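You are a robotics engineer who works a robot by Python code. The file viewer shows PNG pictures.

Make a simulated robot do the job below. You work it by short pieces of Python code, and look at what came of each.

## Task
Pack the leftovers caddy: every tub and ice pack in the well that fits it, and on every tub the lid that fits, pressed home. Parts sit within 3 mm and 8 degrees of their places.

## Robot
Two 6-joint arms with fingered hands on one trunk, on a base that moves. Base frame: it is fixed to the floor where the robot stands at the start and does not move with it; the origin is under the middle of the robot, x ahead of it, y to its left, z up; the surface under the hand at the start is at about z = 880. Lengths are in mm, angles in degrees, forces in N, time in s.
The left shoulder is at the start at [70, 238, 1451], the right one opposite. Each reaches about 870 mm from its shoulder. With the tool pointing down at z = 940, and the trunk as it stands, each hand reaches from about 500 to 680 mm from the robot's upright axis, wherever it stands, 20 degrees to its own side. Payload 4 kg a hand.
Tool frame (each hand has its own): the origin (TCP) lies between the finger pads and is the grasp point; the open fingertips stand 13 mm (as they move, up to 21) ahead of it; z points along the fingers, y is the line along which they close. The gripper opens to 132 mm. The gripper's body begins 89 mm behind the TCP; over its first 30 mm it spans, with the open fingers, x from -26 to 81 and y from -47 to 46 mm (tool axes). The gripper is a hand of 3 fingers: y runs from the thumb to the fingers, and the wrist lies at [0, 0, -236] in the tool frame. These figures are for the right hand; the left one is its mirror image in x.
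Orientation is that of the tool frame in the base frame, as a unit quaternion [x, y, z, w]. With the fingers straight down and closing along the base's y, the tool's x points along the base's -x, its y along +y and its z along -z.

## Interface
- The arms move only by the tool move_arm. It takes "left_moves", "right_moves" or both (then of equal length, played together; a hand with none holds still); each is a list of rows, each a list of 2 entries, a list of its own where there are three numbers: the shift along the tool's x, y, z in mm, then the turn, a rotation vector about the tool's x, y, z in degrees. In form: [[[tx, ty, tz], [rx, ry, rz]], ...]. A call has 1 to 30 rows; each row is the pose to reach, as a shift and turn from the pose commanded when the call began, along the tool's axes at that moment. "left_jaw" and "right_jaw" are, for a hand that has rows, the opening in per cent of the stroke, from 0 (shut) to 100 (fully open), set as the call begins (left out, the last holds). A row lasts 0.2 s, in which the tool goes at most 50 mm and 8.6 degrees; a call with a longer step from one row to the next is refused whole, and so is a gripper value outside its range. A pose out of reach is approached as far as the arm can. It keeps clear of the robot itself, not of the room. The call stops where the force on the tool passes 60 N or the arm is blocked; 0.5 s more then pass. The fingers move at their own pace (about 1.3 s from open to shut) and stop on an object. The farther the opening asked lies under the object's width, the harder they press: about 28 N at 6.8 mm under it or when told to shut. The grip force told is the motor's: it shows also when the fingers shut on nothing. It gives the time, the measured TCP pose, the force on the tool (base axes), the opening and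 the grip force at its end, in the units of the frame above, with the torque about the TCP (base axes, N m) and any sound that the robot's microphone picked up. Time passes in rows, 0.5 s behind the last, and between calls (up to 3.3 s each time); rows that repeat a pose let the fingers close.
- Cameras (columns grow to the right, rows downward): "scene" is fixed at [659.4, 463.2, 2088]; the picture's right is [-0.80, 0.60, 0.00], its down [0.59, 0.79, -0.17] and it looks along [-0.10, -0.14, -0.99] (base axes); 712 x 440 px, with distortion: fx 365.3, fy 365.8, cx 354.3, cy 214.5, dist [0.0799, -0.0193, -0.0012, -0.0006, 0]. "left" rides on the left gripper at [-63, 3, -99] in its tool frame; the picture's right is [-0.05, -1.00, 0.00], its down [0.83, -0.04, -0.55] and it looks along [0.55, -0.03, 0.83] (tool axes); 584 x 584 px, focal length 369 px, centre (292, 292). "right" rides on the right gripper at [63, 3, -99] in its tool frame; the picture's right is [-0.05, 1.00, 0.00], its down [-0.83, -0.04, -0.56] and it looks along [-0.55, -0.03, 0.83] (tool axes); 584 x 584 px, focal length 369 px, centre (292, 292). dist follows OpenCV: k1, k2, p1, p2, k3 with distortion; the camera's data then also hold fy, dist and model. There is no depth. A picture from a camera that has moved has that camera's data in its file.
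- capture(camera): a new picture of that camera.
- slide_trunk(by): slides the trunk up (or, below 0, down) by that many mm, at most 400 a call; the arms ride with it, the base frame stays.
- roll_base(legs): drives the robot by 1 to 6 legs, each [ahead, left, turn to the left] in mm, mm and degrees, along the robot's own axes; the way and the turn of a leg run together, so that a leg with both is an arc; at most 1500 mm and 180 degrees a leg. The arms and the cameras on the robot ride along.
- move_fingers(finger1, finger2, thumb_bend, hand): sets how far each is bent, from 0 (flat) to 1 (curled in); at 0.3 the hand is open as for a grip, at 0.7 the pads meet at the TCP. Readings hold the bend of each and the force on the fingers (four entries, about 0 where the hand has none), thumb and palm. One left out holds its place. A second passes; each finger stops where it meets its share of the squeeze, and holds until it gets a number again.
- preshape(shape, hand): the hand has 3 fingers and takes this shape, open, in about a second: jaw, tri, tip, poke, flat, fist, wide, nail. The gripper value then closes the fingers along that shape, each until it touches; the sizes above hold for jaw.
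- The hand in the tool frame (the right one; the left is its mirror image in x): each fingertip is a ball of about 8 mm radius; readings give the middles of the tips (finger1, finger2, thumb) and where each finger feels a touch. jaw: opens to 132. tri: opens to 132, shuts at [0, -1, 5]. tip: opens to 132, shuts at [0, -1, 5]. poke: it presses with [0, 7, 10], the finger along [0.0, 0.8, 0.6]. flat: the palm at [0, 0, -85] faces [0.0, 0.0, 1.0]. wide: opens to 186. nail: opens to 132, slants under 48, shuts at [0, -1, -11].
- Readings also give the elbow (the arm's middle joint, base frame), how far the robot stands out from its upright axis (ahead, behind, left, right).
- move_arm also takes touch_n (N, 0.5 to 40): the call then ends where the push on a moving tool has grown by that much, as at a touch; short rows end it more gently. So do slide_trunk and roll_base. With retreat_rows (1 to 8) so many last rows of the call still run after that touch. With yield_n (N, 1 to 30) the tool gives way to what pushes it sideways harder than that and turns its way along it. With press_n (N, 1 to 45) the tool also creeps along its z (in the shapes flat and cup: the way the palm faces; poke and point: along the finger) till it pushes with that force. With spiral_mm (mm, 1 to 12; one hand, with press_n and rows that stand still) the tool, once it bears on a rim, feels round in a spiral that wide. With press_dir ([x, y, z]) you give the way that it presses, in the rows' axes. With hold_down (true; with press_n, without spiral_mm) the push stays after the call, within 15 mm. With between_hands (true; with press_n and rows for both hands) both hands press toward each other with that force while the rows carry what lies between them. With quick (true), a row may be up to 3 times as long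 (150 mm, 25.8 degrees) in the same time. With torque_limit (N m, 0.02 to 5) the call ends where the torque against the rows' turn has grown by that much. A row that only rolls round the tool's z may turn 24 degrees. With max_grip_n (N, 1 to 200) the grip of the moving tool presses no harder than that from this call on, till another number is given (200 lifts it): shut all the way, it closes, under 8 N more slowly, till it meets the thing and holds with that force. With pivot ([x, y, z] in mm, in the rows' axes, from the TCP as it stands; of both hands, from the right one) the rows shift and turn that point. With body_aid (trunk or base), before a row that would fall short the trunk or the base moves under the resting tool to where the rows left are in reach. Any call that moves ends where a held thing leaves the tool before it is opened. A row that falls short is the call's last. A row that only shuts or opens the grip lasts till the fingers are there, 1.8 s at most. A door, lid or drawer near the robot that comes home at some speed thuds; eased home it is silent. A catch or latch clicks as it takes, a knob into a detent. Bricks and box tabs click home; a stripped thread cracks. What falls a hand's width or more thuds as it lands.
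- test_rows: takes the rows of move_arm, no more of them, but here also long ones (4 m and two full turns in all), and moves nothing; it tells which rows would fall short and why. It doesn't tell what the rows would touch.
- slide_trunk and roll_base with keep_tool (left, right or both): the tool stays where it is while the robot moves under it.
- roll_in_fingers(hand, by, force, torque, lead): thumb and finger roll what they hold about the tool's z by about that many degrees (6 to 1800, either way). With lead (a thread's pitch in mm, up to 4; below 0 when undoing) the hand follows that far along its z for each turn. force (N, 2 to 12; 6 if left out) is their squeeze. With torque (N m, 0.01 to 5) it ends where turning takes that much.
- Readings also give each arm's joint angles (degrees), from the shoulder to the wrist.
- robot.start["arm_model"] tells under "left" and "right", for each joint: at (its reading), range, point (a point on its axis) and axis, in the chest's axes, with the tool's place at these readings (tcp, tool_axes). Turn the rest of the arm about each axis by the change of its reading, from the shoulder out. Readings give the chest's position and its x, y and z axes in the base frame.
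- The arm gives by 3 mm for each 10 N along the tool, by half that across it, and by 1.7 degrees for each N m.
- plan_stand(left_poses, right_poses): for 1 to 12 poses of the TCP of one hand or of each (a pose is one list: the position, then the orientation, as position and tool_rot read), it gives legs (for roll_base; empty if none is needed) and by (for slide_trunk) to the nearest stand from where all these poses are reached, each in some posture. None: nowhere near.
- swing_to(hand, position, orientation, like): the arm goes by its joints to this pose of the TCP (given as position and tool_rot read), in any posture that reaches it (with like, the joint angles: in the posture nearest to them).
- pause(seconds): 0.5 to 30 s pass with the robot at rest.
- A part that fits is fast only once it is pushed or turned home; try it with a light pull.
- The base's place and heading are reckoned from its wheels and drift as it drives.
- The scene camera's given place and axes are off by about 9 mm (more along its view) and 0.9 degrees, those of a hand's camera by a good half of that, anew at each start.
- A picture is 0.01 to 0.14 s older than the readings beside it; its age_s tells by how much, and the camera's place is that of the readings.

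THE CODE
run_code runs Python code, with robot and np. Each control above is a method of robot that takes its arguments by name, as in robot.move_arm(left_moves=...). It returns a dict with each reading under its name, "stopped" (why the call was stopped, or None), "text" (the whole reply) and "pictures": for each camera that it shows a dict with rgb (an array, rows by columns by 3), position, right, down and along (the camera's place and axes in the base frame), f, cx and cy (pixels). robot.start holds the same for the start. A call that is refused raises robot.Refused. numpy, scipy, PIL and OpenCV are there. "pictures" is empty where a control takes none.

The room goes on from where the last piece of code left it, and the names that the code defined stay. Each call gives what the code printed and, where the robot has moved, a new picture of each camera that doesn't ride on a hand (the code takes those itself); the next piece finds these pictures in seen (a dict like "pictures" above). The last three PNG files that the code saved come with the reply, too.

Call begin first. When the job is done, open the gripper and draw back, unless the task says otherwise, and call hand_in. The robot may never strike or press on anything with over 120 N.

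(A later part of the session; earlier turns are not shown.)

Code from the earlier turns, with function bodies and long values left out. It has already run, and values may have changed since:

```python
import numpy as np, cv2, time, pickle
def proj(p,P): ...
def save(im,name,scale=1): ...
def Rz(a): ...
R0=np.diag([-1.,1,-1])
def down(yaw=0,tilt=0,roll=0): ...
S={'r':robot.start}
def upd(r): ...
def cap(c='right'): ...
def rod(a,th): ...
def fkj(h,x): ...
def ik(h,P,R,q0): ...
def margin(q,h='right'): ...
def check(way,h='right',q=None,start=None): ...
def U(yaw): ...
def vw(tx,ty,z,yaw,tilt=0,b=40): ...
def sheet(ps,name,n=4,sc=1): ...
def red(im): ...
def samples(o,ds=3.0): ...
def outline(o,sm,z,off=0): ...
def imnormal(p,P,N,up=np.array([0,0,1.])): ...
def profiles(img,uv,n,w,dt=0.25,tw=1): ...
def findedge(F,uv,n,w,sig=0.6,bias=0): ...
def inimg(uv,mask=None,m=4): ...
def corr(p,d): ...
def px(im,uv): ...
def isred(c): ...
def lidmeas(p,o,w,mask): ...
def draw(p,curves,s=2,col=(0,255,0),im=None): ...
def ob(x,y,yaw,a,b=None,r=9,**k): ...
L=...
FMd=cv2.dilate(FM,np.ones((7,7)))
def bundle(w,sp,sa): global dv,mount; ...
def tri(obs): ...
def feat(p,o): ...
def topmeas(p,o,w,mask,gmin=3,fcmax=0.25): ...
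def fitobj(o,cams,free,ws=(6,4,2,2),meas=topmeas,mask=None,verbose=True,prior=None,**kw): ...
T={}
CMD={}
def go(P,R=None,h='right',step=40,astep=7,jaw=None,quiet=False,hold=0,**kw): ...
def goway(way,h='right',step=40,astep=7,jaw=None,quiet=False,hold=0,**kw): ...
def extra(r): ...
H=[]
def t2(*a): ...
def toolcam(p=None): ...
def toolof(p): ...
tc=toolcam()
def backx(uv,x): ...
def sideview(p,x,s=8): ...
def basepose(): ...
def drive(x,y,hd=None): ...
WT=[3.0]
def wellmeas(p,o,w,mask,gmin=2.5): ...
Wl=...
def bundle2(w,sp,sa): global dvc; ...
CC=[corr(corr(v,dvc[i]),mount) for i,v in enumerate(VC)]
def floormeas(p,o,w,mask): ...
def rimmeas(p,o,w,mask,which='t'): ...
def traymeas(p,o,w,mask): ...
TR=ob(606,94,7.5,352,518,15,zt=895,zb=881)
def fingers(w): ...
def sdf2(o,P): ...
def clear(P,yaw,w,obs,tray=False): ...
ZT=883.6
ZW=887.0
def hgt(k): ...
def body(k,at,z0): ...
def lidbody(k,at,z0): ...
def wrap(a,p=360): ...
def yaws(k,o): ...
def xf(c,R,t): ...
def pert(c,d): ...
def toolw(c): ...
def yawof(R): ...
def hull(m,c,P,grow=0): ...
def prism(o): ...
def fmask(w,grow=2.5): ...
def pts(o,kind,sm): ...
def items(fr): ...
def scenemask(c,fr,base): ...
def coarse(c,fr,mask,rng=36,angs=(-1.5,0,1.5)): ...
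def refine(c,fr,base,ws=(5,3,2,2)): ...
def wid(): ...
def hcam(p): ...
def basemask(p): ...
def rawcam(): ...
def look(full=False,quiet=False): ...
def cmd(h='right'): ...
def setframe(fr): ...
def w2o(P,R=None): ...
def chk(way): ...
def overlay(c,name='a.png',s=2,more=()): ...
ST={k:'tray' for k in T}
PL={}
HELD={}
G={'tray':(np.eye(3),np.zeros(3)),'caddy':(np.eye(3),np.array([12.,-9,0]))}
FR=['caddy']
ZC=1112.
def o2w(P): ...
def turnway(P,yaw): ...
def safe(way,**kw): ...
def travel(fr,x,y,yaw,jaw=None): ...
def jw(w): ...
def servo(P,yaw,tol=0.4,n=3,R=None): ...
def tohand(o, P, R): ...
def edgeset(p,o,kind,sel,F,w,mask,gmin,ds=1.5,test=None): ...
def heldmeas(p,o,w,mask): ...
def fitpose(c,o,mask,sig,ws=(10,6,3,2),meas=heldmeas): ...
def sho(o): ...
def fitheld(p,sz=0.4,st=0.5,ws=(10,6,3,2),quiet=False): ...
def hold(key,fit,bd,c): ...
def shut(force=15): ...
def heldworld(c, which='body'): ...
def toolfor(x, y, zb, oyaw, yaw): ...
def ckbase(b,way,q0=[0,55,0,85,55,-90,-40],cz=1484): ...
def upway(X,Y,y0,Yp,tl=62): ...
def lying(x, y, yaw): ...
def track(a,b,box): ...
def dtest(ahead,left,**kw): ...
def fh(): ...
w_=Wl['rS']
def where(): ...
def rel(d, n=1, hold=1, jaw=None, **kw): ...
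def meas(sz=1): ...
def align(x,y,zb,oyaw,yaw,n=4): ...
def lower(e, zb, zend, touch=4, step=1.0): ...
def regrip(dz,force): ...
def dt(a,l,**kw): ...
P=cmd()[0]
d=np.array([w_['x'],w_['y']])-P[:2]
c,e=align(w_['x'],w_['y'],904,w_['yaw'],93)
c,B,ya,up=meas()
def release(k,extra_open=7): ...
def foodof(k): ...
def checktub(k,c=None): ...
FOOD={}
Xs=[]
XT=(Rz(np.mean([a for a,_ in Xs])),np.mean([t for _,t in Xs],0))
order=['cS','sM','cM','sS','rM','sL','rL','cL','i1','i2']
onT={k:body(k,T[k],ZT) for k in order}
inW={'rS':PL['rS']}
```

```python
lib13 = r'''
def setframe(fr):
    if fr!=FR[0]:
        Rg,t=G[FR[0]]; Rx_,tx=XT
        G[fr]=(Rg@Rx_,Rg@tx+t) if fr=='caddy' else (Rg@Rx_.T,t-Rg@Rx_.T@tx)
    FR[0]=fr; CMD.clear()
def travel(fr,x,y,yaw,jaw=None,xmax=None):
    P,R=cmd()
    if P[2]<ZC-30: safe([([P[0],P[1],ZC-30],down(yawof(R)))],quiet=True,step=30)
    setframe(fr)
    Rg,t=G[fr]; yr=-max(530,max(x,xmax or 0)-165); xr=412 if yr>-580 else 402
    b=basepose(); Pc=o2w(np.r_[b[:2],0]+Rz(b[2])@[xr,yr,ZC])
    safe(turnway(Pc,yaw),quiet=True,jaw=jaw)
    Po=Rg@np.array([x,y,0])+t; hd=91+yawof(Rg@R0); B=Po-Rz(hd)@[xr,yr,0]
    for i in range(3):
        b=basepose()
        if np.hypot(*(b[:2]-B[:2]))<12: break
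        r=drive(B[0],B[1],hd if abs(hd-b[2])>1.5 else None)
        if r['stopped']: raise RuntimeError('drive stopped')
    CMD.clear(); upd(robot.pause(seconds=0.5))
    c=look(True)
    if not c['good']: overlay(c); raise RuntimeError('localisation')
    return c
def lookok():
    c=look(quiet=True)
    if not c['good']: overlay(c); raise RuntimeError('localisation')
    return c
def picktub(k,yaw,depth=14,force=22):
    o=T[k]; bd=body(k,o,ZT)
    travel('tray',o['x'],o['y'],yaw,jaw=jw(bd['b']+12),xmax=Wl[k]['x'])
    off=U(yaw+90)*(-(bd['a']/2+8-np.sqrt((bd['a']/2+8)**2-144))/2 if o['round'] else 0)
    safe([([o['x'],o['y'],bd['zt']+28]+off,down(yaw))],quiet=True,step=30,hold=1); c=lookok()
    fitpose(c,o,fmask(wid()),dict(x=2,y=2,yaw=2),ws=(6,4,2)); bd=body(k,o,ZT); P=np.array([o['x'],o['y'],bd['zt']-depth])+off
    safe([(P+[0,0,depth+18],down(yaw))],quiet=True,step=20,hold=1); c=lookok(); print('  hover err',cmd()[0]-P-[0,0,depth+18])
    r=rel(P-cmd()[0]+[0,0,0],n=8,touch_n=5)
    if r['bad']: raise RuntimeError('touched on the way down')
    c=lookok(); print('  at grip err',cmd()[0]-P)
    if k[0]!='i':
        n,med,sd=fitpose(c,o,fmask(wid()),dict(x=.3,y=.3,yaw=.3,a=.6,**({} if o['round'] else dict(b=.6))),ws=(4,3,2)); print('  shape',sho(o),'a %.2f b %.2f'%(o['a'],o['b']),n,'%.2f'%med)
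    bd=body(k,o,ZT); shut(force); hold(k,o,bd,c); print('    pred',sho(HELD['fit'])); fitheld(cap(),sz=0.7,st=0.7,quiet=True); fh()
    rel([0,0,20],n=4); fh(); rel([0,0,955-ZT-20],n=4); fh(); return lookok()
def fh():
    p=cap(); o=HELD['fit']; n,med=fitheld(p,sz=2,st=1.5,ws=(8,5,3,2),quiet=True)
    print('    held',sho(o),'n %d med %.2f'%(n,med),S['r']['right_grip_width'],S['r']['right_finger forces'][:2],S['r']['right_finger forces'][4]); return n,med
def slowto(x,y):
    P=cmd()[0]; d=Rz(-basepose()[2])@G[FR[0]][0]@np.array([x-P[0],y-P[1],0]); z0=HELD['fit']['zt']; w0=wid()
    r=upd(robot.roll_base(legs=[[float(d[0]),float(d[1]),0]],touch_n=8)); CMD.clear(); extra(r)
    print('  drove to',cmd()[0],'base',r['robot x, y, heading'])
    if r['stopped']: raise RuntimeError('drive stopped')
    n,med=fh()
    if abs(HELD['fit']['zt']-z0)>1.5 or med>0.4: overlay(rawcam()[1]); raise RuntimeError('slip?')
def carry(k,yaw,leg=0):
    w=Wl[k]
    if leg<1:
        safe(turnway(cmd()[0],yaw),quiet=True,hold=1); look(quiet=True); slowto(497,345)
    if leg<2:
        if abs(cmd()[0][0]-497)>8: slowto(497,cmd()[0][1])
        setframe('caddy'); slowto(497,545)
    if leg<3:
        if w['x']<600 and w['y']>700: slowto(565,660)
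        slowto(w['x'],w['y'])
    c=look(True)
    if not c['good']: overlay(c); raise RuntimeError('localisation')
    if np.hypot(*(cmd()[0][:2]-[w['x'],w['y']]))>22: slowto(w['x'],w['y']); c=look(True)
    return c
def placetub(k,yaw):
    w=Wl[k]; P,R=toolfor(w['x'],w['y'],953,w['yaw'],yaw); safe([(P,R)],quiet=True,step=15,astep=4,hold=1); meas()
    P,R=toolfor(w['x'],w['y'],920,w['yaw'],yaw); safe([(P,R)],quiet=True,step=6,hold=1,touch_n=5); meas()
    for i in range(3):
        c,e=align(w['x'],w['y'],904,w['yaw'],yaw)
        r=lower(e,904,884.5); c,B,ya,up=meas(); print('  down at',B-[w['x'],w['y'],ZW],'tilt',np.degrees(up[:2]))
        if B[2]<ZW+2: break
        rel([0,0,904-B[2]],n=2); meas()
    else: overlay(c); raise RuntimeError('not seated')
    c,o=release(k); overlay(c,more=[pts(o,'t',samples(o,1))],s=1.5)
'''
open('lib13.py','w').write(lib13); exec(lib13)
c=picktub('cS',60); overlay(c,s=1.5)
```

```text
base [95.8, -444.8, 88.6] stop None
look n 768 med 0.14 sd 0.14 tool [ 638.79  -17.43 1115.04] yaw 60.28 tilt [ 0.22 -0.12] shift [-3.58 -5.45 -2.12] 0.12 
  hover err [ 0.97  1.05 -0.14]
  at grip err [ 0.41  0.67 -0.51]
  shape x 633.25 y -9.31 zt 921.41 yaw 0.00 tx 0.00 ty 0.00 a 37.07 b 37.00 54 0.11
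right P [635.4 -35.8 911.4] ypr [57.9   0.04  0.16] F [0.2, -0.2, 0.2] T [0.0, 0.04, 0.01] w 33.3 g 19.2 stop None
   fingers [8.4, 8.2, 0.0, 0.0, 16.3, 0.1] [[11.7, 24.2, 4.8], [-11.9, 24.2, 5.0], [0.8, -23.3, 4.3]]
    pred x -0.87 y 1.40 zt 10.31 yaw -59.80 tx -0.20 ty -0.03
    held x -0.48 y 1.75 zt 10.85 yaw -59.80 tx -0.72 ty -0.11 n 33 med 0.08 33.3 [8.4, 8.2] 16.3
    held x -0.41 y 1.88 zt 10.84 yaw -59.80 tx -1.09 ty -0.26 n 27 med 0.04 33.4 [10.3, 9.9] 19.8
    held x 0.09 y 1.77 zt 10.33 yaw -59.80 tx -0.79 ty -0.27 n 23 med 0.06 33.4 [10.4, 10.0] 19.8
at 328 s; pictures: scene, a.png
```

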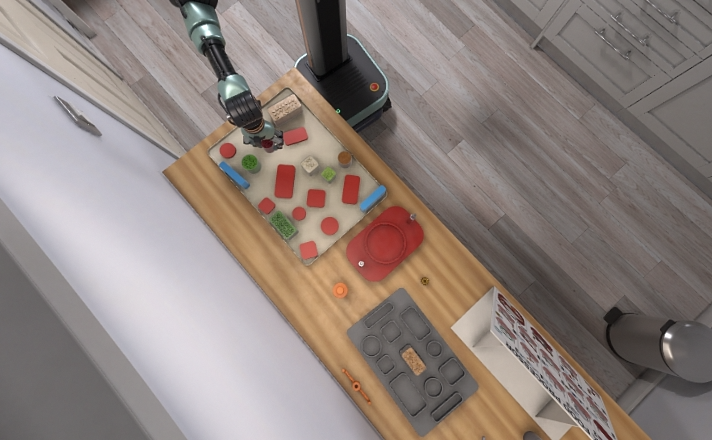

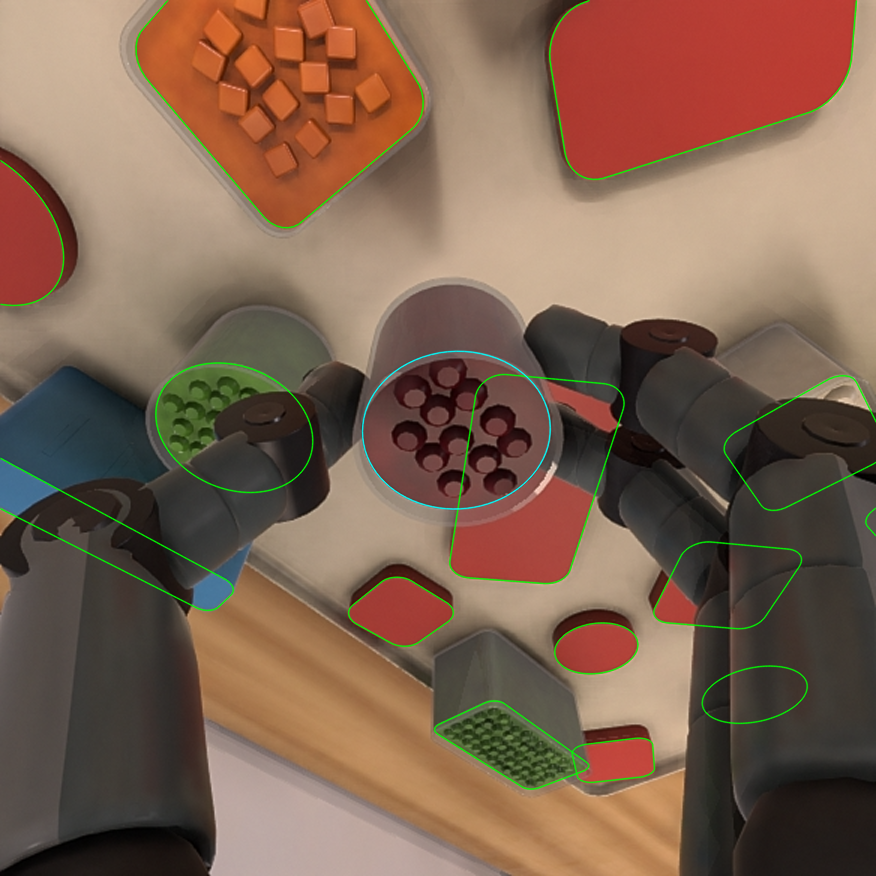

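```python
lib14 = r'''
def fmask(w,grow=2.5,zmax=99):
    m=np.zeros((584,584),np.uint8)
    f=fingers(w); f=np.vstack([f,f[9]+[4,0,0,0],f[36]+[4,0,0,0],f[63]+[4,0,0,0]])
    for s in f:
        z=(s[:3]-tc['position'])@tc['along']
        if z<15 or s[2]>zmax: continue
        u=proj(tc,s[None,:3])[0]; cv2.circle(m,(int(u[0]),int(u[1])),int((s[3]+grow)*369/z*(1+0.15*np.hypot(*(u-292))/292)),1,-1)
    cv2.fillPoly(m,[np.array([[0,330],[100,330],[106,410],[150,584],[0,584]]),np.array([[584,300],[505,330],[470,520],[450,584],[584,584]])],1)
    return m
def pts(o,kind,sm):
    if kind in 'tb': P=outline(o,sm,o['z'+kind])[0]
    elif kind=='r': P=outline(o,sm,o['zt']+o['up'])[0]
    else: P=outline(o,sm,o['zt'],WT[0] if kind=='o' else 0)[0]
    if o.get('tx') or o.get('ty'):
        c=np.array([o['x'],o['y'],o['zt']]); P=(P-c)@cv2.Rodrigues(np.radians([o.get('tx',0),o.get('ty',0),0.]))[0].T+c
    return P
def fitheld(p,sz=0.4,st=0.5,ws=(10,6,3,2),quiet=False):
    o=HELD['fit']; ref=HELD.get('ref'); mk=fmask(wid(),0.5,-o['zt']-2 if o.get('col') else 99)
    if ref and sz<=1:
        o.update(zb=o['zb']+ref['zt']-o['zt'],zt=ref['zt'],tx=ref['tx'],ty=ref['ty']); sz=0.3; st=0.5
    n,med,sd=fitpose(hcam(p),o,mk,dict(x=5,y=5,yaw=5,zt=sz,tx=st,ty=st),ws)
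    b=HELD['body']; b.update({f:o.get(f,0) for f in ('x','y','yaw','tx','ty')},zt=o['zt']+HELD['up']); b['zb']=b['zt']-HELD['h']
    if not quiet: print('held',sho(o),'n',n,'med %.2f'%med,sd)
    return n,med
def hold(key,fit,bd,c):
    P,R=toolw(c); HELD.clear(); HELD.update(key=key,fit=tohand(fit,P,R),body=tohand(bd,P,R),up=bd['zt']-fit['zt'],h=bd['zt']-bd['zb']); ST[key]='hand'; HELD['ref']=dict(HELD['fit'])
'''
open('lib14.py','w').write(lib14); exec(lib14)
HELD['ref']=dict(HELD['fit'],zt=10.31,tx=-0.2,ty=-0.03); fitheld(cap()); fh()
c=carry('cS',93); overlay(c,s=1.5)
```

```text
held x 0.08 y 1.80 zt 10.48 yaw -59.80 tx -0.15 ty -0.05 n 38 med 0.21 {'x': 0.27, 'y': 0.1, 'zt': 0.25, 'tx': 0.47, 'ty': 0.48}
    held x -0.44 y 1.91 zt 11.15 yaw -59.80 tx -0.65 ty 0.33 n 39 med 0.08 33.4 [10.4, 10.0] 19.8
  drove to [504.75 326.2  981.72] base [-31.4, -99.1, 87.8]
    held x -0.42 y 1.53 zt 10.91 yaw -59.80 tx -0.52 ty 0.80 n 29 med 0.16 32.5 [9.8, 9.4] 18.8
  drove to [494.5  537.5  981.73] base [-31.3, 127.9, 88.0]
    held x -0.30 y 1.56 zt 10.82 yaw -59.80 tx -0.79 ty 0.97 n 52 med 0.13 32.5 [9.8, 9.4] 18.8
  drove to [565.76 663.51 981.18] base [44.0, 251.3, 88.3]
    held x -0.14 y 1.27 zt 10.78 yaw -59.80 tx -0.67 ty 0.89 n 53 med 0.13 32.5 [9.7, 10.4] 19.4
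  drove to [557.55 780.36 981.7 ] base [41.7, 369.0, 88.0]
    held x -0.25 y 1.27 zt 10.89 yaw -59.80 tx -0.75 ty 0.85 n 52 med 0.10 32.5 [9.6, 10.3] 19.5
look n 87 med 0.07 sd 0.11 tool [547.12 795.61 981.62] yaw 92.45 tilt [-0.08  0.29] shift [-10.43  15.25  -0.08] 0.42
at 349 s; pictures: scene, a.png
```

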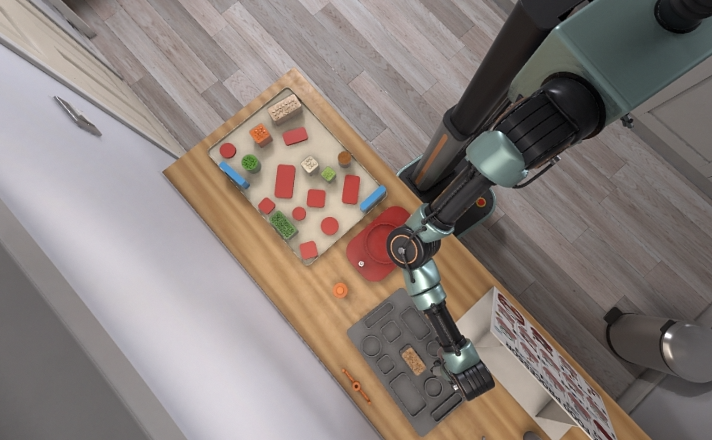

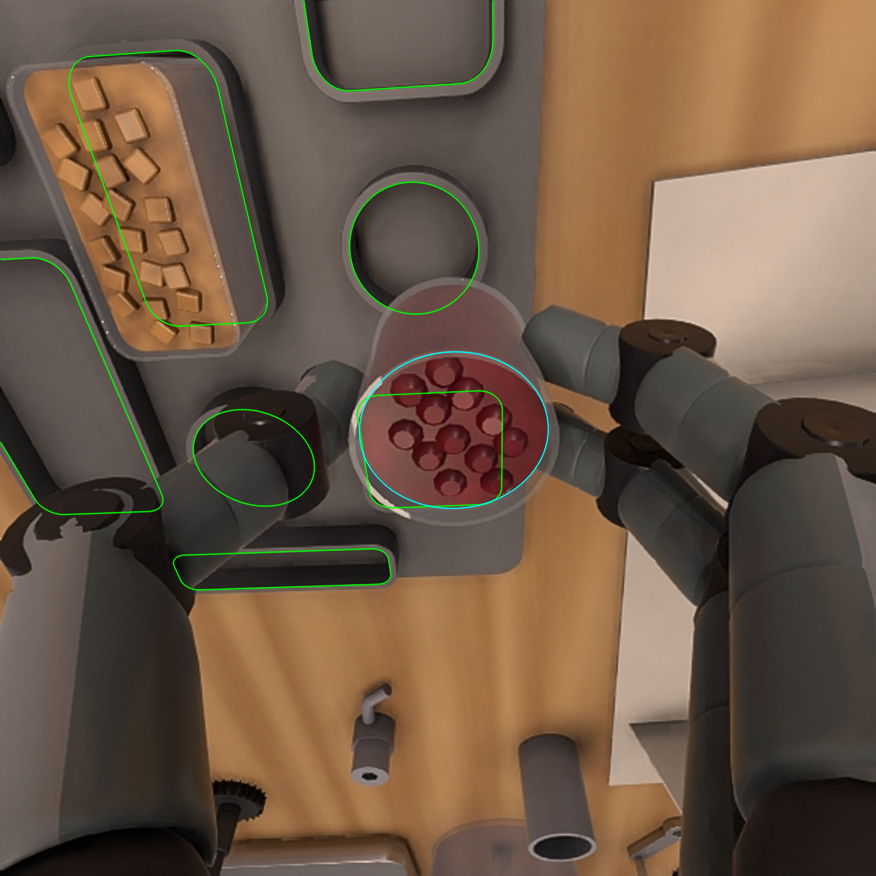

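```python
lib15 = r'''
def platemeas(p,o,w,mask):
    sm=samples(o,4.0); im=p['rgb'].astype(np.float32); F=np.ascontiguousarray(im[...,0]-im[...,2]); Pt,N=outline(o,sm,o['zt'])
    ok=((Pt-p['position'])@p['along'])>40; sm,Pt,N=sm[ok],Pt[ok],N[ok]
    v=p['position']-Pt; fc=(v*N).sum(1)/v[:,2]; uv,n=imnormal(p,Pt,N); ok=inimg(uv,mask)&(fc<-0.03)
    if not ok.any(): return []
    sm,uv,n=sm[ok],uv[ok],n[ok]; d,g=findedge(F,uv,n,w); e=uv+n*d[:,None]; co=px(p['rgb'],e+3*n); ci=px(p['rgb'],e-3*n)
    ok=(g>6)&(co[:,0]>1.5*co[:,2])&(ci[:,0]<1.3*ci[:,2])
    return [('t',sm[ok],e[ok],n[ok])] if ok.any() else []
def foodmeas(p,o,w,mask): return topmeas(p,o,w,S['base'])
def lidtop(p,o,w,mask):
    if ((np.array([o['x'],o['y'],o['zt']])-p['position'])@p['along'])<70: return []
    im=p['rgb'].astype(np.float32); F=np.ascontiguousarray(im[...,1]-im[...,0])
    return edgeset(p,o,'t',lambda fc:(fc<-0.02)|(fc>0.25),F,w,S['base'],4,ds=2.5,test=lambda i,o_:isred(i))
def items(fr):
    if fr=='caddy':
        out=[(o,wellmeas) for o in Wl.values()]+[(PLATE,platemeas)]
        out+=[(foodof(k),foodmeas) for k in PL if ST.get('L'+k)!='caddy' and k not in SKIP]+[(LP[k],lidtop) for k in LP if k not in SKIP]
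        return out
    return [(TR,traymeas)]+[(L[k],lidmeas) for k in L if ST['L'+k]=='tray' and 'L'+k not in SKIP]+[(T[k],topmeas) for k in T if ST[k]=='tray']
def scenemask(c,fr,base):
    m=base.copy(); S['base']=base
    if fr=='caddy':
        for k in PL: hull(m,c,prism(PL[k]),3)
        for k in LP: hull(m,c,prism(LP[k]),3)
    return m
def coarse(c,fr,mask,rng=36,angs=(-1.2,0,1.2)):
    im=cv2.GaussianBlur(c['rgb'].astype(np.float32),(0,0),1.2); groups=[]
    if fr=='caddy':
        F=im.mean(-1); A=[];B=[]
        for k,o in Wl.items():
            if k in PL: continue
            sm=samples(o,8); a=outline(o,sm,o['zt'],1.4)[0]; A+=[a,a]; B+=[outline(o,sm,o['zt'],-2.5)[0],outline(o,sm,o['zt'],5.3)[0]]
        if A: groups.append((F,np.vstack(A),np.vstack(B),25))
    for o,ms in items(fr):
        if ms is wellmeas: continue
        sm=samples(o,16 if o['a']>200 else 8)
        if ms is traymeas: F=im[...,2]-0.6*im[...,0]
        elif ms is platemeas: F=im[...,2]-im[...,0]
        elif ms in (lidmeas,lidtop): F=im[...,0]-im[...,1]*1.3
        else: F=-feat(dict(rgb=im),o)
        groups.append((F,outline(o,sm,o['zt'],-2)[0],outline(o,sm,o['zt'],2.5)[0],30))
    g=np.arange(-rng,rng+.1,2.0); D=np.stack(np.meshgrid(g,g,[0],indexing='ij'),-1).reshape(-1,3); best=(-1e9,)
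    for a in angs:
        ca=pert(c,np.array([0,0,0,0,0,a])); sc=np.zeros(len(D))
        for F,A,B,cl in groups:
            ok=((A-ca['position'])@ca['along'])>60; ok&=inimg(proj(ca,A),None,-60); A,B=A[ok],B[ok]
            if not len(A): continue
            ua=proj(ca,A[None]-D[:,None]); ub=proj(ca,B[None]-D[:,None])
            ia=np.clip(np.round(ua).astype(int),0,583); ib=np.clip(np.round(ub).astype(int),0,583)
            v=(ua.min(-1)>0)&(ua.max(-1)<583)&(mask[ia[...,1],ia[...,0]]==0)&(mask[ib[...,1],ib[...,0]]==0)
            sc+=(np.clip(F[ia[...,1],ia[...,0]]-F[ib[...,1],ib[...,0]],-cl,cl)*v).sum(1)
        i=sc.argmax()
        if sc[i]>best[0]: best=(sc[i],D[i],a)
    return pert(c,np.r_[best[1],0,0,best[2]])
def overlay(c,name='a.png',s=2,more=()):
    cv_=[pts(o,'i' if ms is wellmeas else 't',samples(o,1.5)) for o,ms in items(FR[0]) if o['a']<200 and not (ms is wellmeas and any(Wl[k] is o for k in PL))]
    im=draw(c,cv_,s)
    if len(more): im=draw(c,more,s,(255,255,0),im)
    if HELD:
        o=HELD['fit']; im=draw(hcam(c),[pts(o,'t',samples(o,1.5))],s,(0,255,255),im)
    save(im,name)
def checktub(k,c=None):
    SKIP.add(k); c=c or lookok(); SKIP.discard(k)
    o=foodof(k); z0=o['zt']; n,med,sd=fitpose(c,o,fmask(wid()),dict(x=3,y=3,yaw=3,zt=3),ws=(5,3,2)); dz=o['zt']-z0
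    o=foodof(k); n,med,sd=fitpose(c,o,fmask(wid()),dict(x=3,y=3,yaw=3),ws=(5,3,2))
    PL[k].update(x=o['x'],y=o['y'],yaw=o['yaw']); w=Wl[k]
    print('  seated',k,'dx %.2f dy %.2f dz %.2f dyaw %.2f'%(o['x']-w['x'],o['y']-w['y'],dz,0 if o['round'] else wrap(o['yaw']-w['yaw'],90)),'n',n,'med %.2f'%med)
    return c,o
'''
open('lib15.py','w').write(lib15); exec(lib15); SKIP=set(); LP={}
FOOD['rS'].update(a=73,b=37.1)
PLATE=ob(632,768,3.1,224,368,12,zt=887,zb=881)
fitobj(PLATE,CC,['x','y','yaw','a','b','r','zt'],ws=(12,8,4,2,2),meas=platemeas,mask=FMd)
checktub('rS'); c=look()
placetub('cS',93)
```

```text
{'x': 632.75, 'y': 770.74, 'yaw': 3.06, 'a': 230.95, 'b': 371.59, 'r': 14.39, 'zt': 886.5} n 1499 med 0.06 in 0.98
  seated rS dx 0.01 dy 0.51 dz 0.87 dyaw 0.23 n 90 med 0.13
look n 207 med 0.09 sd 0.08 tool [547.22 795.58 981.47] yaw 92.45 tilt [-0.09  0.34] shift [ 0.03 -0.01 -0.23] 0.00 
  align [-0.49  0.22  0.86] yaw 0.00 tilt [ 0.03 -0.18]
  sample [0.37 0.6  0.95] mean [0.18 0.3  0.78]
  sample [ 0.26  0.08 -0.64] mean [ 0.09  0.03 -0.61]
  sample [ 0.11 -0.02 -0.7 ] mean [ 0.03 -0.01  0.27]
  lower: stopped True F [0.0, -0.2, 0.3] T [-0.05, 0.03, -0.02] []
  down at [0.77 0.25 0.95] tilt [ 0.14 -0.16]
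  opened 47.4 [0.0, 0.1, 0.1, 0.1, 0.0, 0.1]
  seated cS dx 0.76 dy 0.43 dz 0.41 dyaw 0.00 n 60 med 0.10
at 363 s; pictures: scene, a.png
```

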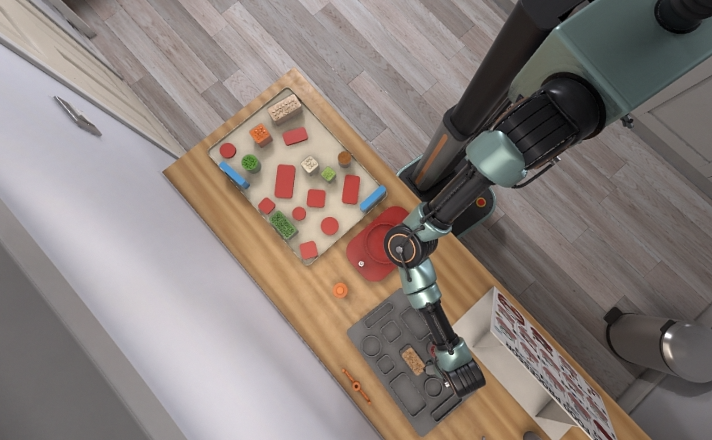

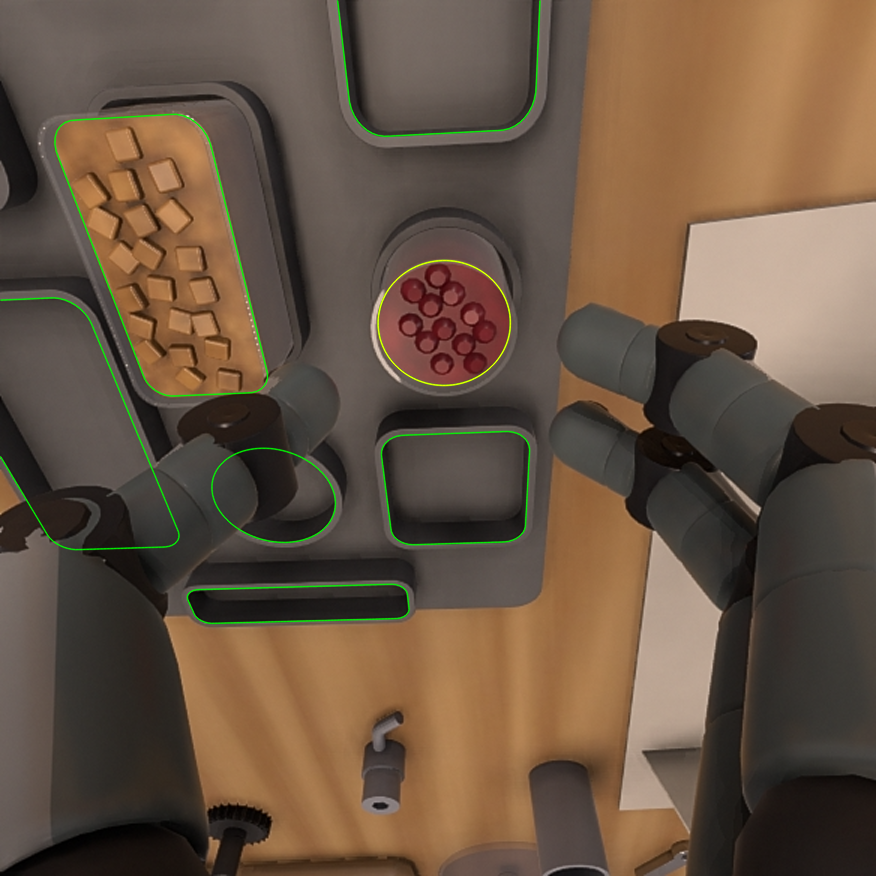

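```python
def dotub(k,y1,y2):
    c=picktub(k,y1); overlay(c,'b.png',1); carry(k,y2); placetub(k,y2)
t=time.time(); dotub('sM',T['sM']['yaw']+90,93); print(time.time()-t)
```

```text
base [28.8, -326.2, 88.7] stop None
base [22.1, -340.4, 88.9] stop None
look n 756 med 0.10 sd 0.14 tool [ 557.7    95.61 1113.03] yaw 99.05 tilt [0.07 0.03] shift [-1.02 -7.58  0.58] 0.23 
  hover err [-0.34  0.46  1.75]
  at grip err [ 1.16 -1.5   0.54]
  shape x 557.41 y 98.79 zt 924.42 yaw 7.72 tx 0.00 ty 0.00 a 44.22 b 44.11 82 0.08
right P [567.7  64.4 917.6] ypr [94.94 -0.16 -0.01] F [-0.5, -0.4, 0.0] T [0.03, 0.0, 0.02] w 42.5 g 21.8 stop None
   fingers [10.2, 10.1, 0.1, 0.0, 20.1, 0.1] [[11.2, 28.9, 4.7], [-11.9, 28.8, 5.2], [0.1, -28.6, 3.9]]
    pred x 1.62 y 0.99 zt 8.28 yaw -89.86 tx 0.05 ty 0.16
    held x 1.58 y 0.56 zt 8.52 yaw -89.65 tx -0.61 ty -0.07 n 81 med 0.10 42.5 [10.2, 10.1] 20.1
    held x 1.54 y 0.56 zt 8.52 yaw -89.67 tx -0.69 ty -0.11 n 80 med 0.10 42.5 [10.2, 9.9] 20.0
    held x 1.42 y 0.56 zt 8.56 yaw -89.66 tx -0.60 ty -0.16 n 80 med 0.15 42.5 [10.1, 9.9] 20.2
  drove to [497.58 332.43 988.1 ] base [-27.5, -100.0, 88.8]
    held x 1.47 y -0.03 zt 8.54 yaw -89.66 tx 0.06 ty -0.30 n 82 med 0.09 42.5 [10.1, 10.2] 20.4
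  drove to [498.   536.9  987.37] base [-17.8, 120.4, 88.5]
    held x 1.42 y -0.03 zt 8.56 yaw -89.71 tx -0.07 ty -0.35 n 79 med 0.08 42.5 [10.0, 10.3] 20.4
  drove to [635.51 663.49 986.27] base [125.6, 240.1, 88.4]
    held x 1.34 y -0.05 zt 8.62 yaw -89.69 tx 0.05 ty -0.52 n 82 med 0.08 42.5 [10.1, 10.3] 20.4
look n 496 med 0.08 sd 0.06 tool [640.11 679.05 986.93] yaw 92.63 tilt [ 0.22 -0.15] shift [ 4.6  15.56  0.65] 0.09 
  align [ 0.87 -1.05  0.75] yaw 0.33 tilt [-0.26 -0.18]
  sample [-0.73  1.42  0.16] mean [-0.36  0.71  0.38]
  sample [ 0.36 -0.09 -1.74] mean [ 0.12 -0.03 -0.98]
  sample [ 0.28  0.03 -0.4 ] mean [0.07 0.01 0.35]
  lower: stopped True F [-0.4, -0.4, -0.3] T [0.02, 0.01, -0.02] []
  down at [0.2  0.47 0.62] tilt [-0.16 -0.24]
  opened 53.9 [0.1, 0.0, 0.0, 0.0, 0.1, 0.0]
  seated sM dx 0.18 dy 1.00 dz 1.53 dyaw 0.25 n 83 med 0.45
119.73457098007202
at 409 s; pictures: scene, b.png, a.png
```

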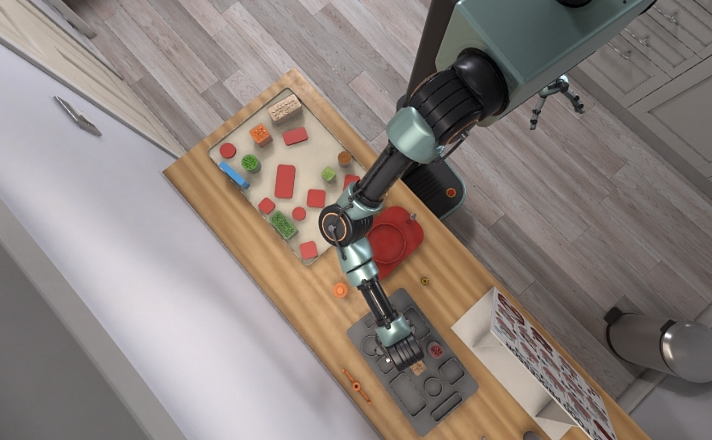

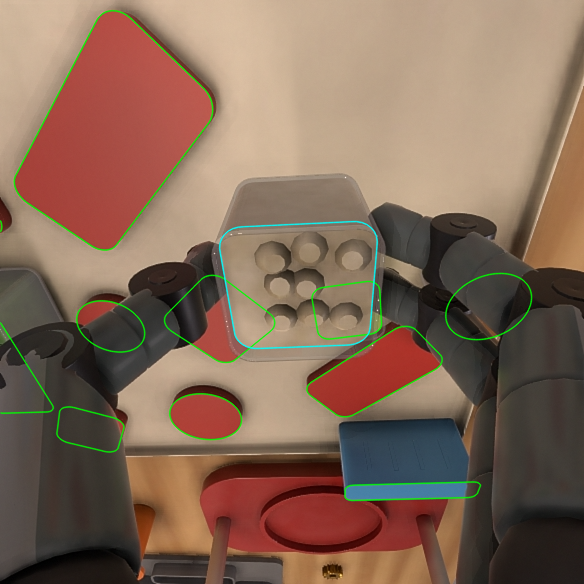

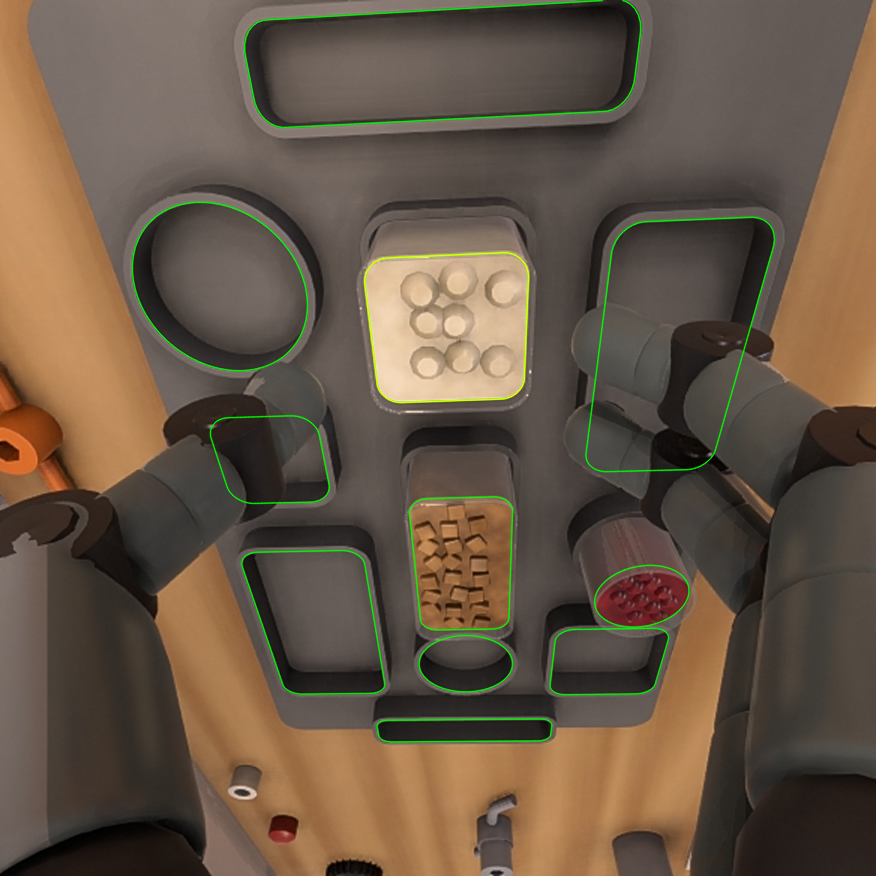

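```python
def opts(k,depth=14):
    o=body(k,T[k],ZT); obs={j:body(j,T[j],ZT) for j in T if ST[j]=='tray' and j!=k}; obs.update({'L'+j:L[j] for j in L})
    pk=[(round(y,1),float(clear([o['x'],o['y'],o['zt']-depth],y,o['b']+12,obs,True)[0])) for y in yaws(k,T[k])]
    o=body(k,Wl[k],ZW); pl=[(round(y),float(clear([o['x'],o['y'],o['zt']-depth],y,o['b']+7,PL)[0])) for y in ([-87,-45,3,45,93] if k[0]=='c' else yaws(k,o))]
    print(k,'pick',pk,'place',pl)
opts('sS'); dotub('sS',T['sS']['yaw'],-87)
```

```text
sS pick [(14.8, 14.4), (104.8, -2.5), (-75.2, 1.4)] place [(3, 33.4), (93, 2.5), (-87, 8.1)]
base [-16.8, -264.1, 88.5] stop None
base [-22.1, -288.1, 88.5] stop None
look n 857 med 0.12 sd 0.11 tool [ 522.83  153.19 1109.94] yaw 15.24 tilt [ 0.05 -0.17] shift [-4.73 -6.79 -1.1 ] 0.36 
  hover err [-0.62  1.55 -0.13]
  at grip err [-3.08 -0.32 -0.5 ]
  shape x 524.09 y 159.02 zt 921.67 yaw 14.78 tx 0.00 ty 0.00 a 36.83 b 37.15 65 0.10
right P [532.1 119.2 912.2] ypr [11.71 -0.13  0.1 ] F [-0.3, 0.3, -0.5] T [-0.01, 0.01, 0.01] w 35.4 g 22.3 stop None
   fingers [10.1, 10.3, 0.0, 0.0, 20.5, 0.0] [[12.4, 26.1, 4.7], [-11.8, 26.1, 4.3], [0.5, -24.7, 2.1]]
    pred x 3.13 y -0.45 zt 10.57 yaw 0.03 tx -0.03 ty 0.10
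    held x 2.76 y 0.55 zt 10.89 yaw -0.71 tx -0.58 ty 0.66 n 65 med 0.08 35.4 [10.1, 10.3] 20.5
    held x 2.81 y 0.57 zt 10.95 yaw -0.64 tx -0.79 ty 0.92 n 65 med 0.05 35.4 [10.2, 10.4] 20.4
    held x 2.87 y 0.57 zt 10.99 yaw -0.71 tx -0.72 ty 1.29 n 65 med 0.07 35.4 [10.0, 10.3] 20.4
  drove to [499.6  340.08 982.21] base [-39.7, -101.9, 88.3]
    held x 2.95 y 0.17 zt 10.74 yaw -0.93 tx -0.72 ty 0.94 n 65 med 0.09 34.9 [9.5, 10.8] 20.6
  drove to [498.42 541.29 983.76] base [-23.1, 116.4, 87.7]
    held x 2.77 y 0.18 zt 10.94 yaw -0.90 tx -0.39 ty 0.70 n 65 med 0.06 34.9 [9.7, 10.8] 20.7
  drove to [712.05 731.74 982.71] base [194.8, 299.5, 87.5]
    held x 2.57 y 0.18 zt 11.08 yaw -0.96 tx -0.62 ty 0.33 n 65 med 0.07 34.9 [9.5, 10.8] 20.5
look n 233 med 0.10 sd 0.08 tool [711.5  745.85 982.63] yaw -87.22 tilt [-0.22 -0.06] shift [-0.55 14.11 -0.07] 0.24 
  align [0.47 0.22 0.1 ] yaw -0.40 tilt [0.11 0.05]
  sample [ 0.23 -0.14  0.18] mean [ 0.11 -0.07  0.39]
  sample [ 0.21 -0.43 -0.93] mean [ 0.07 -0.14 -0.71]
  sample [-0.12  0.14  0.86] mean [-0.03  0.03  0.67]
  lower: stopped True F [0.3, -0.3, 0.7] T [0.03, -0.03, 0.0] []
  down at [ 0.22 -0.2   0.57] tilt [0.03 0.13]
  opened 47.2 [0.0, 0.0, 0.0, 0.0, 0.1, 0.1]
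  seated sS dx 0.15 dy -0.93 dz 1.71 dyaw -0.51 n 67 med 0.43
at 460 s; pictures: scene, b.png, a.png
```

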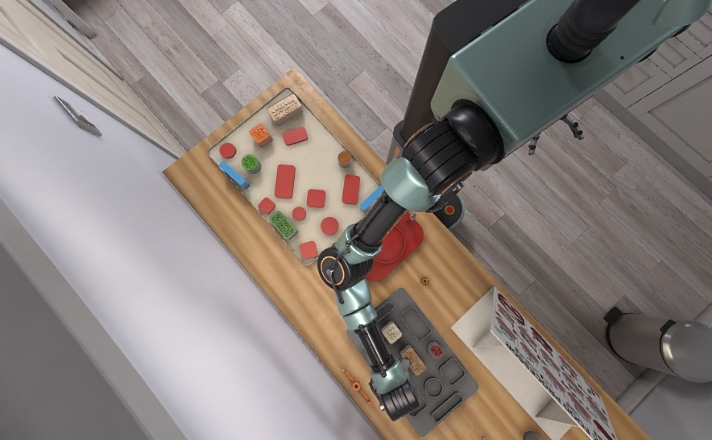

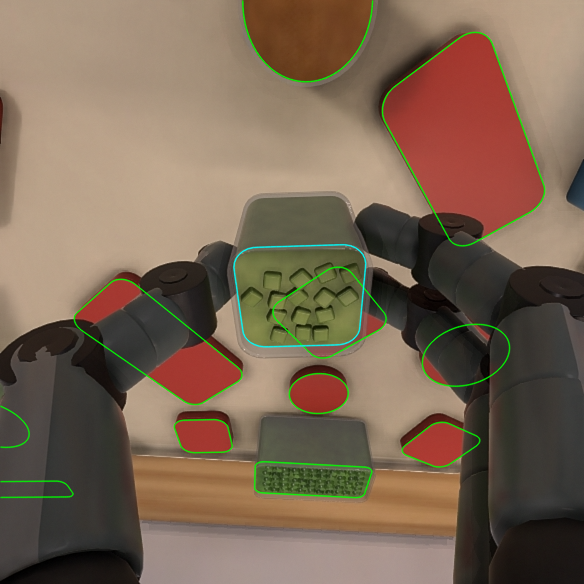

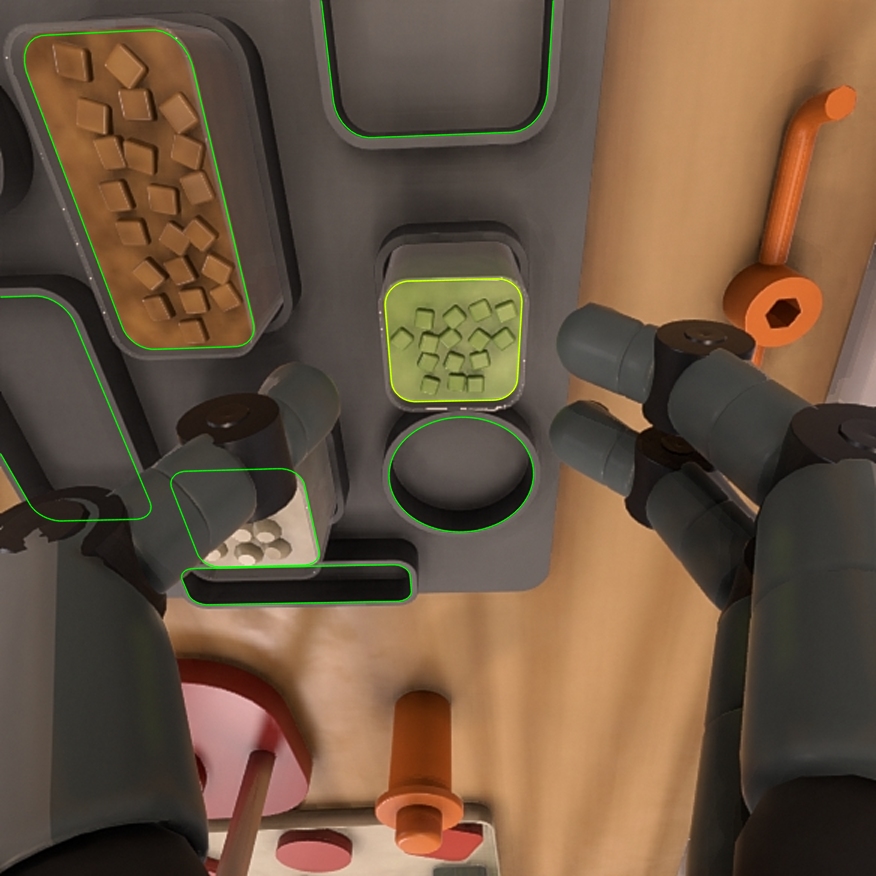

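```python
src=open('lib13.py').read()
a=src.index('def travel'); b_=src.index('def fh')
part=src[a:b_].replace("yr=-max(530,max(x,xmax or 0)-165)","yr=-max(530,x-(185 if fr=='tray' else 135),(xmax or 0)-135)")
part=part.replace("    c=lookok(); print('  at grip err',cmd()[0]-P)\n","    c=lookok(); print('  at grip err',cmd()[0]-P)\n    if np.hypot(*(cmd()[0]-P)[:2])>1.2: rel(P-cmd()[0],touch_n=5); c=lookok(); print('  at grip err',cmd()[0]-P)\n")
exec(part); open('lib16.py','w').write(part)
opts('rM'); dotub('rM',T['rM']['yaw'],93)
```

```text
rM pick [(98.2, 9.4), (-81.8, 8.5)] place [(93, 5.1), (-87, -2.0)]
base [184.2, -228.5, 88.6] stop None
look n 432 med 0.51 sd 0.36 tool [ 732.43  221.89 1110.3 ] yaw 98.89 tilt [-0.09 -0.03] shift [-1.77 -5.92 -0.66] -0.22 BAD
Traceback (most recent call last):
  File "code66", line 7, in <module>
    opts('rM'); dotub('rM',T['rM']['yaw'],93)
                ~~~~~^^^^^^^^^^^^^^^^^^^^^^^^
  File "code64", line 3, in dotub
    c=picktub(k,y1); overlay(c,'b.png',1); carry(k,y2); placetub(k,y2)
RuntimeError: localisation
at 472 s; pictures: scene, a.png
```

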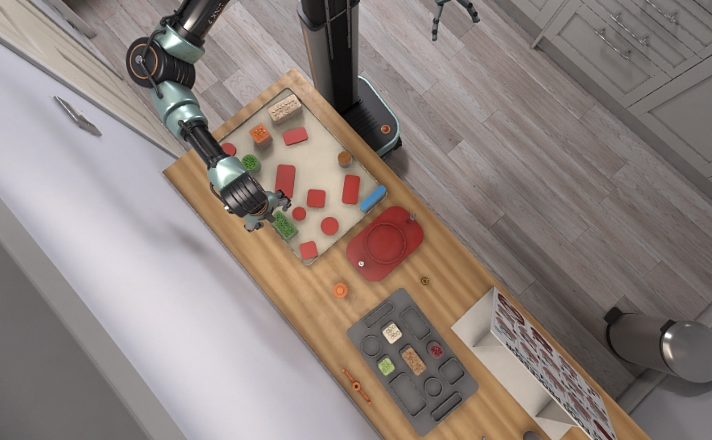

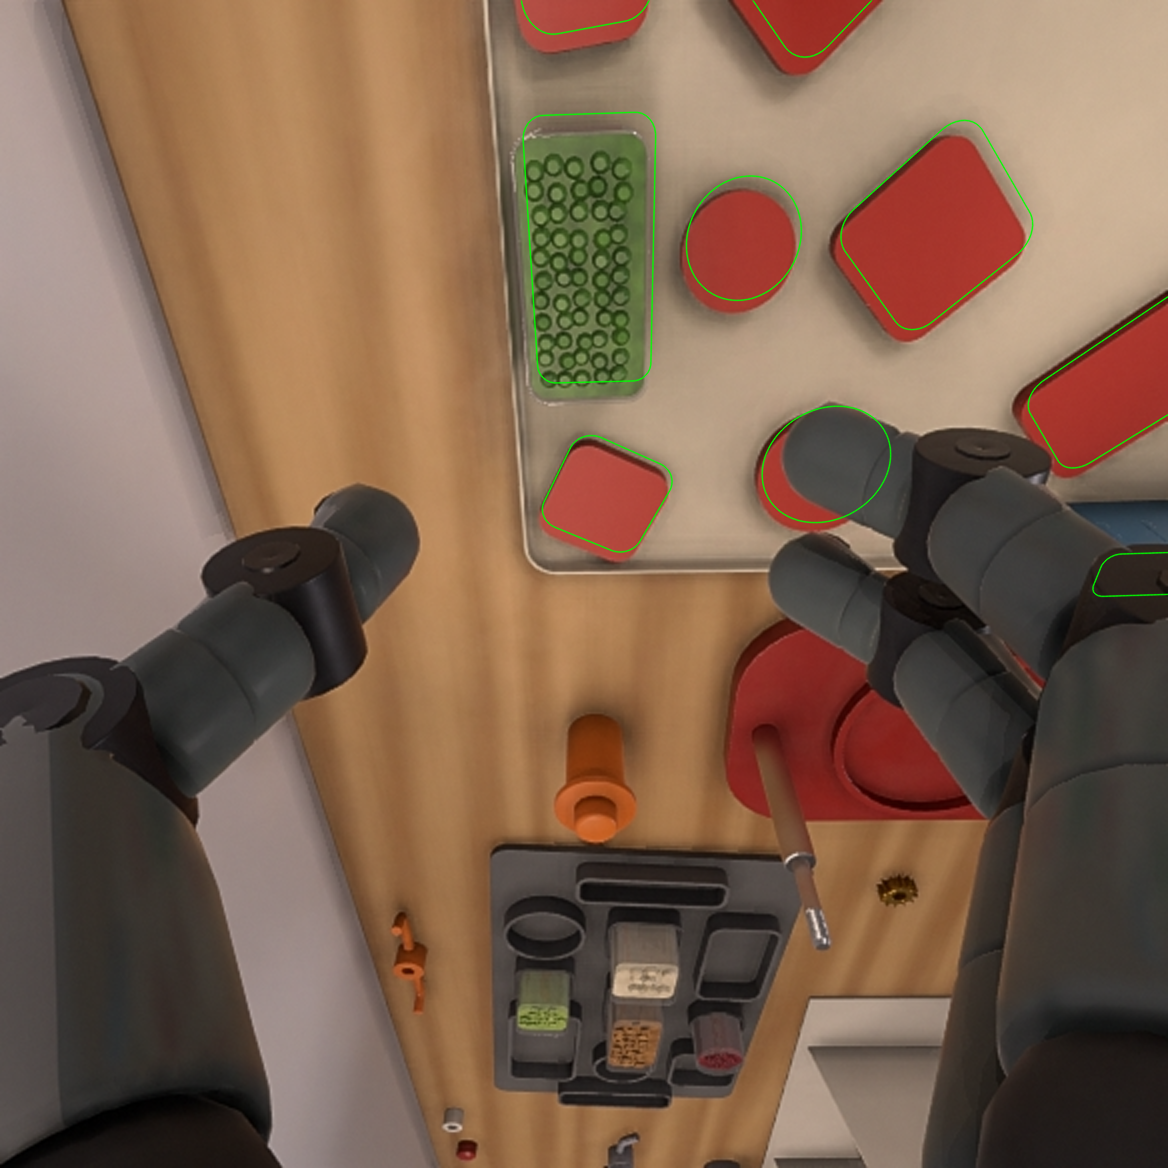

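```python
upd(robot.pause(seconds=1))
p,c0=rawcam(); base=basemask(p); c=coarse(c0,'tray',base); print(c['position']-c0['position']); c,n,med,sd=refine(c,'tray',base); print(n,med,sd,c['position']-c0['position'])
for o,ms in items('tray'):
    M=ms(c,o,3,base)
    if M:
        r=np.concatenate([((proj(c,pts(o,kind,sm))-e)*n).sum(1) for kind,sm,e,n in M]); print(round(o['x']),round(o['y']),len(r),np.median(np.abs(r)).round(2))
overlay(c)
```

```text
[-2. -6.  0.]
436 0.5056367238405501 0.35710906424642025 [-2.04 -6.02 -0.72]
606 89 56 0.35
489 238 54 0.08
656 90 16 0.88
602 197 69 0.46
716 328 69 0.53
616 300 13 0.36
676 209 36 0.63
736 217 124 0.71
at 473 s; pictures: scene, a.png
```

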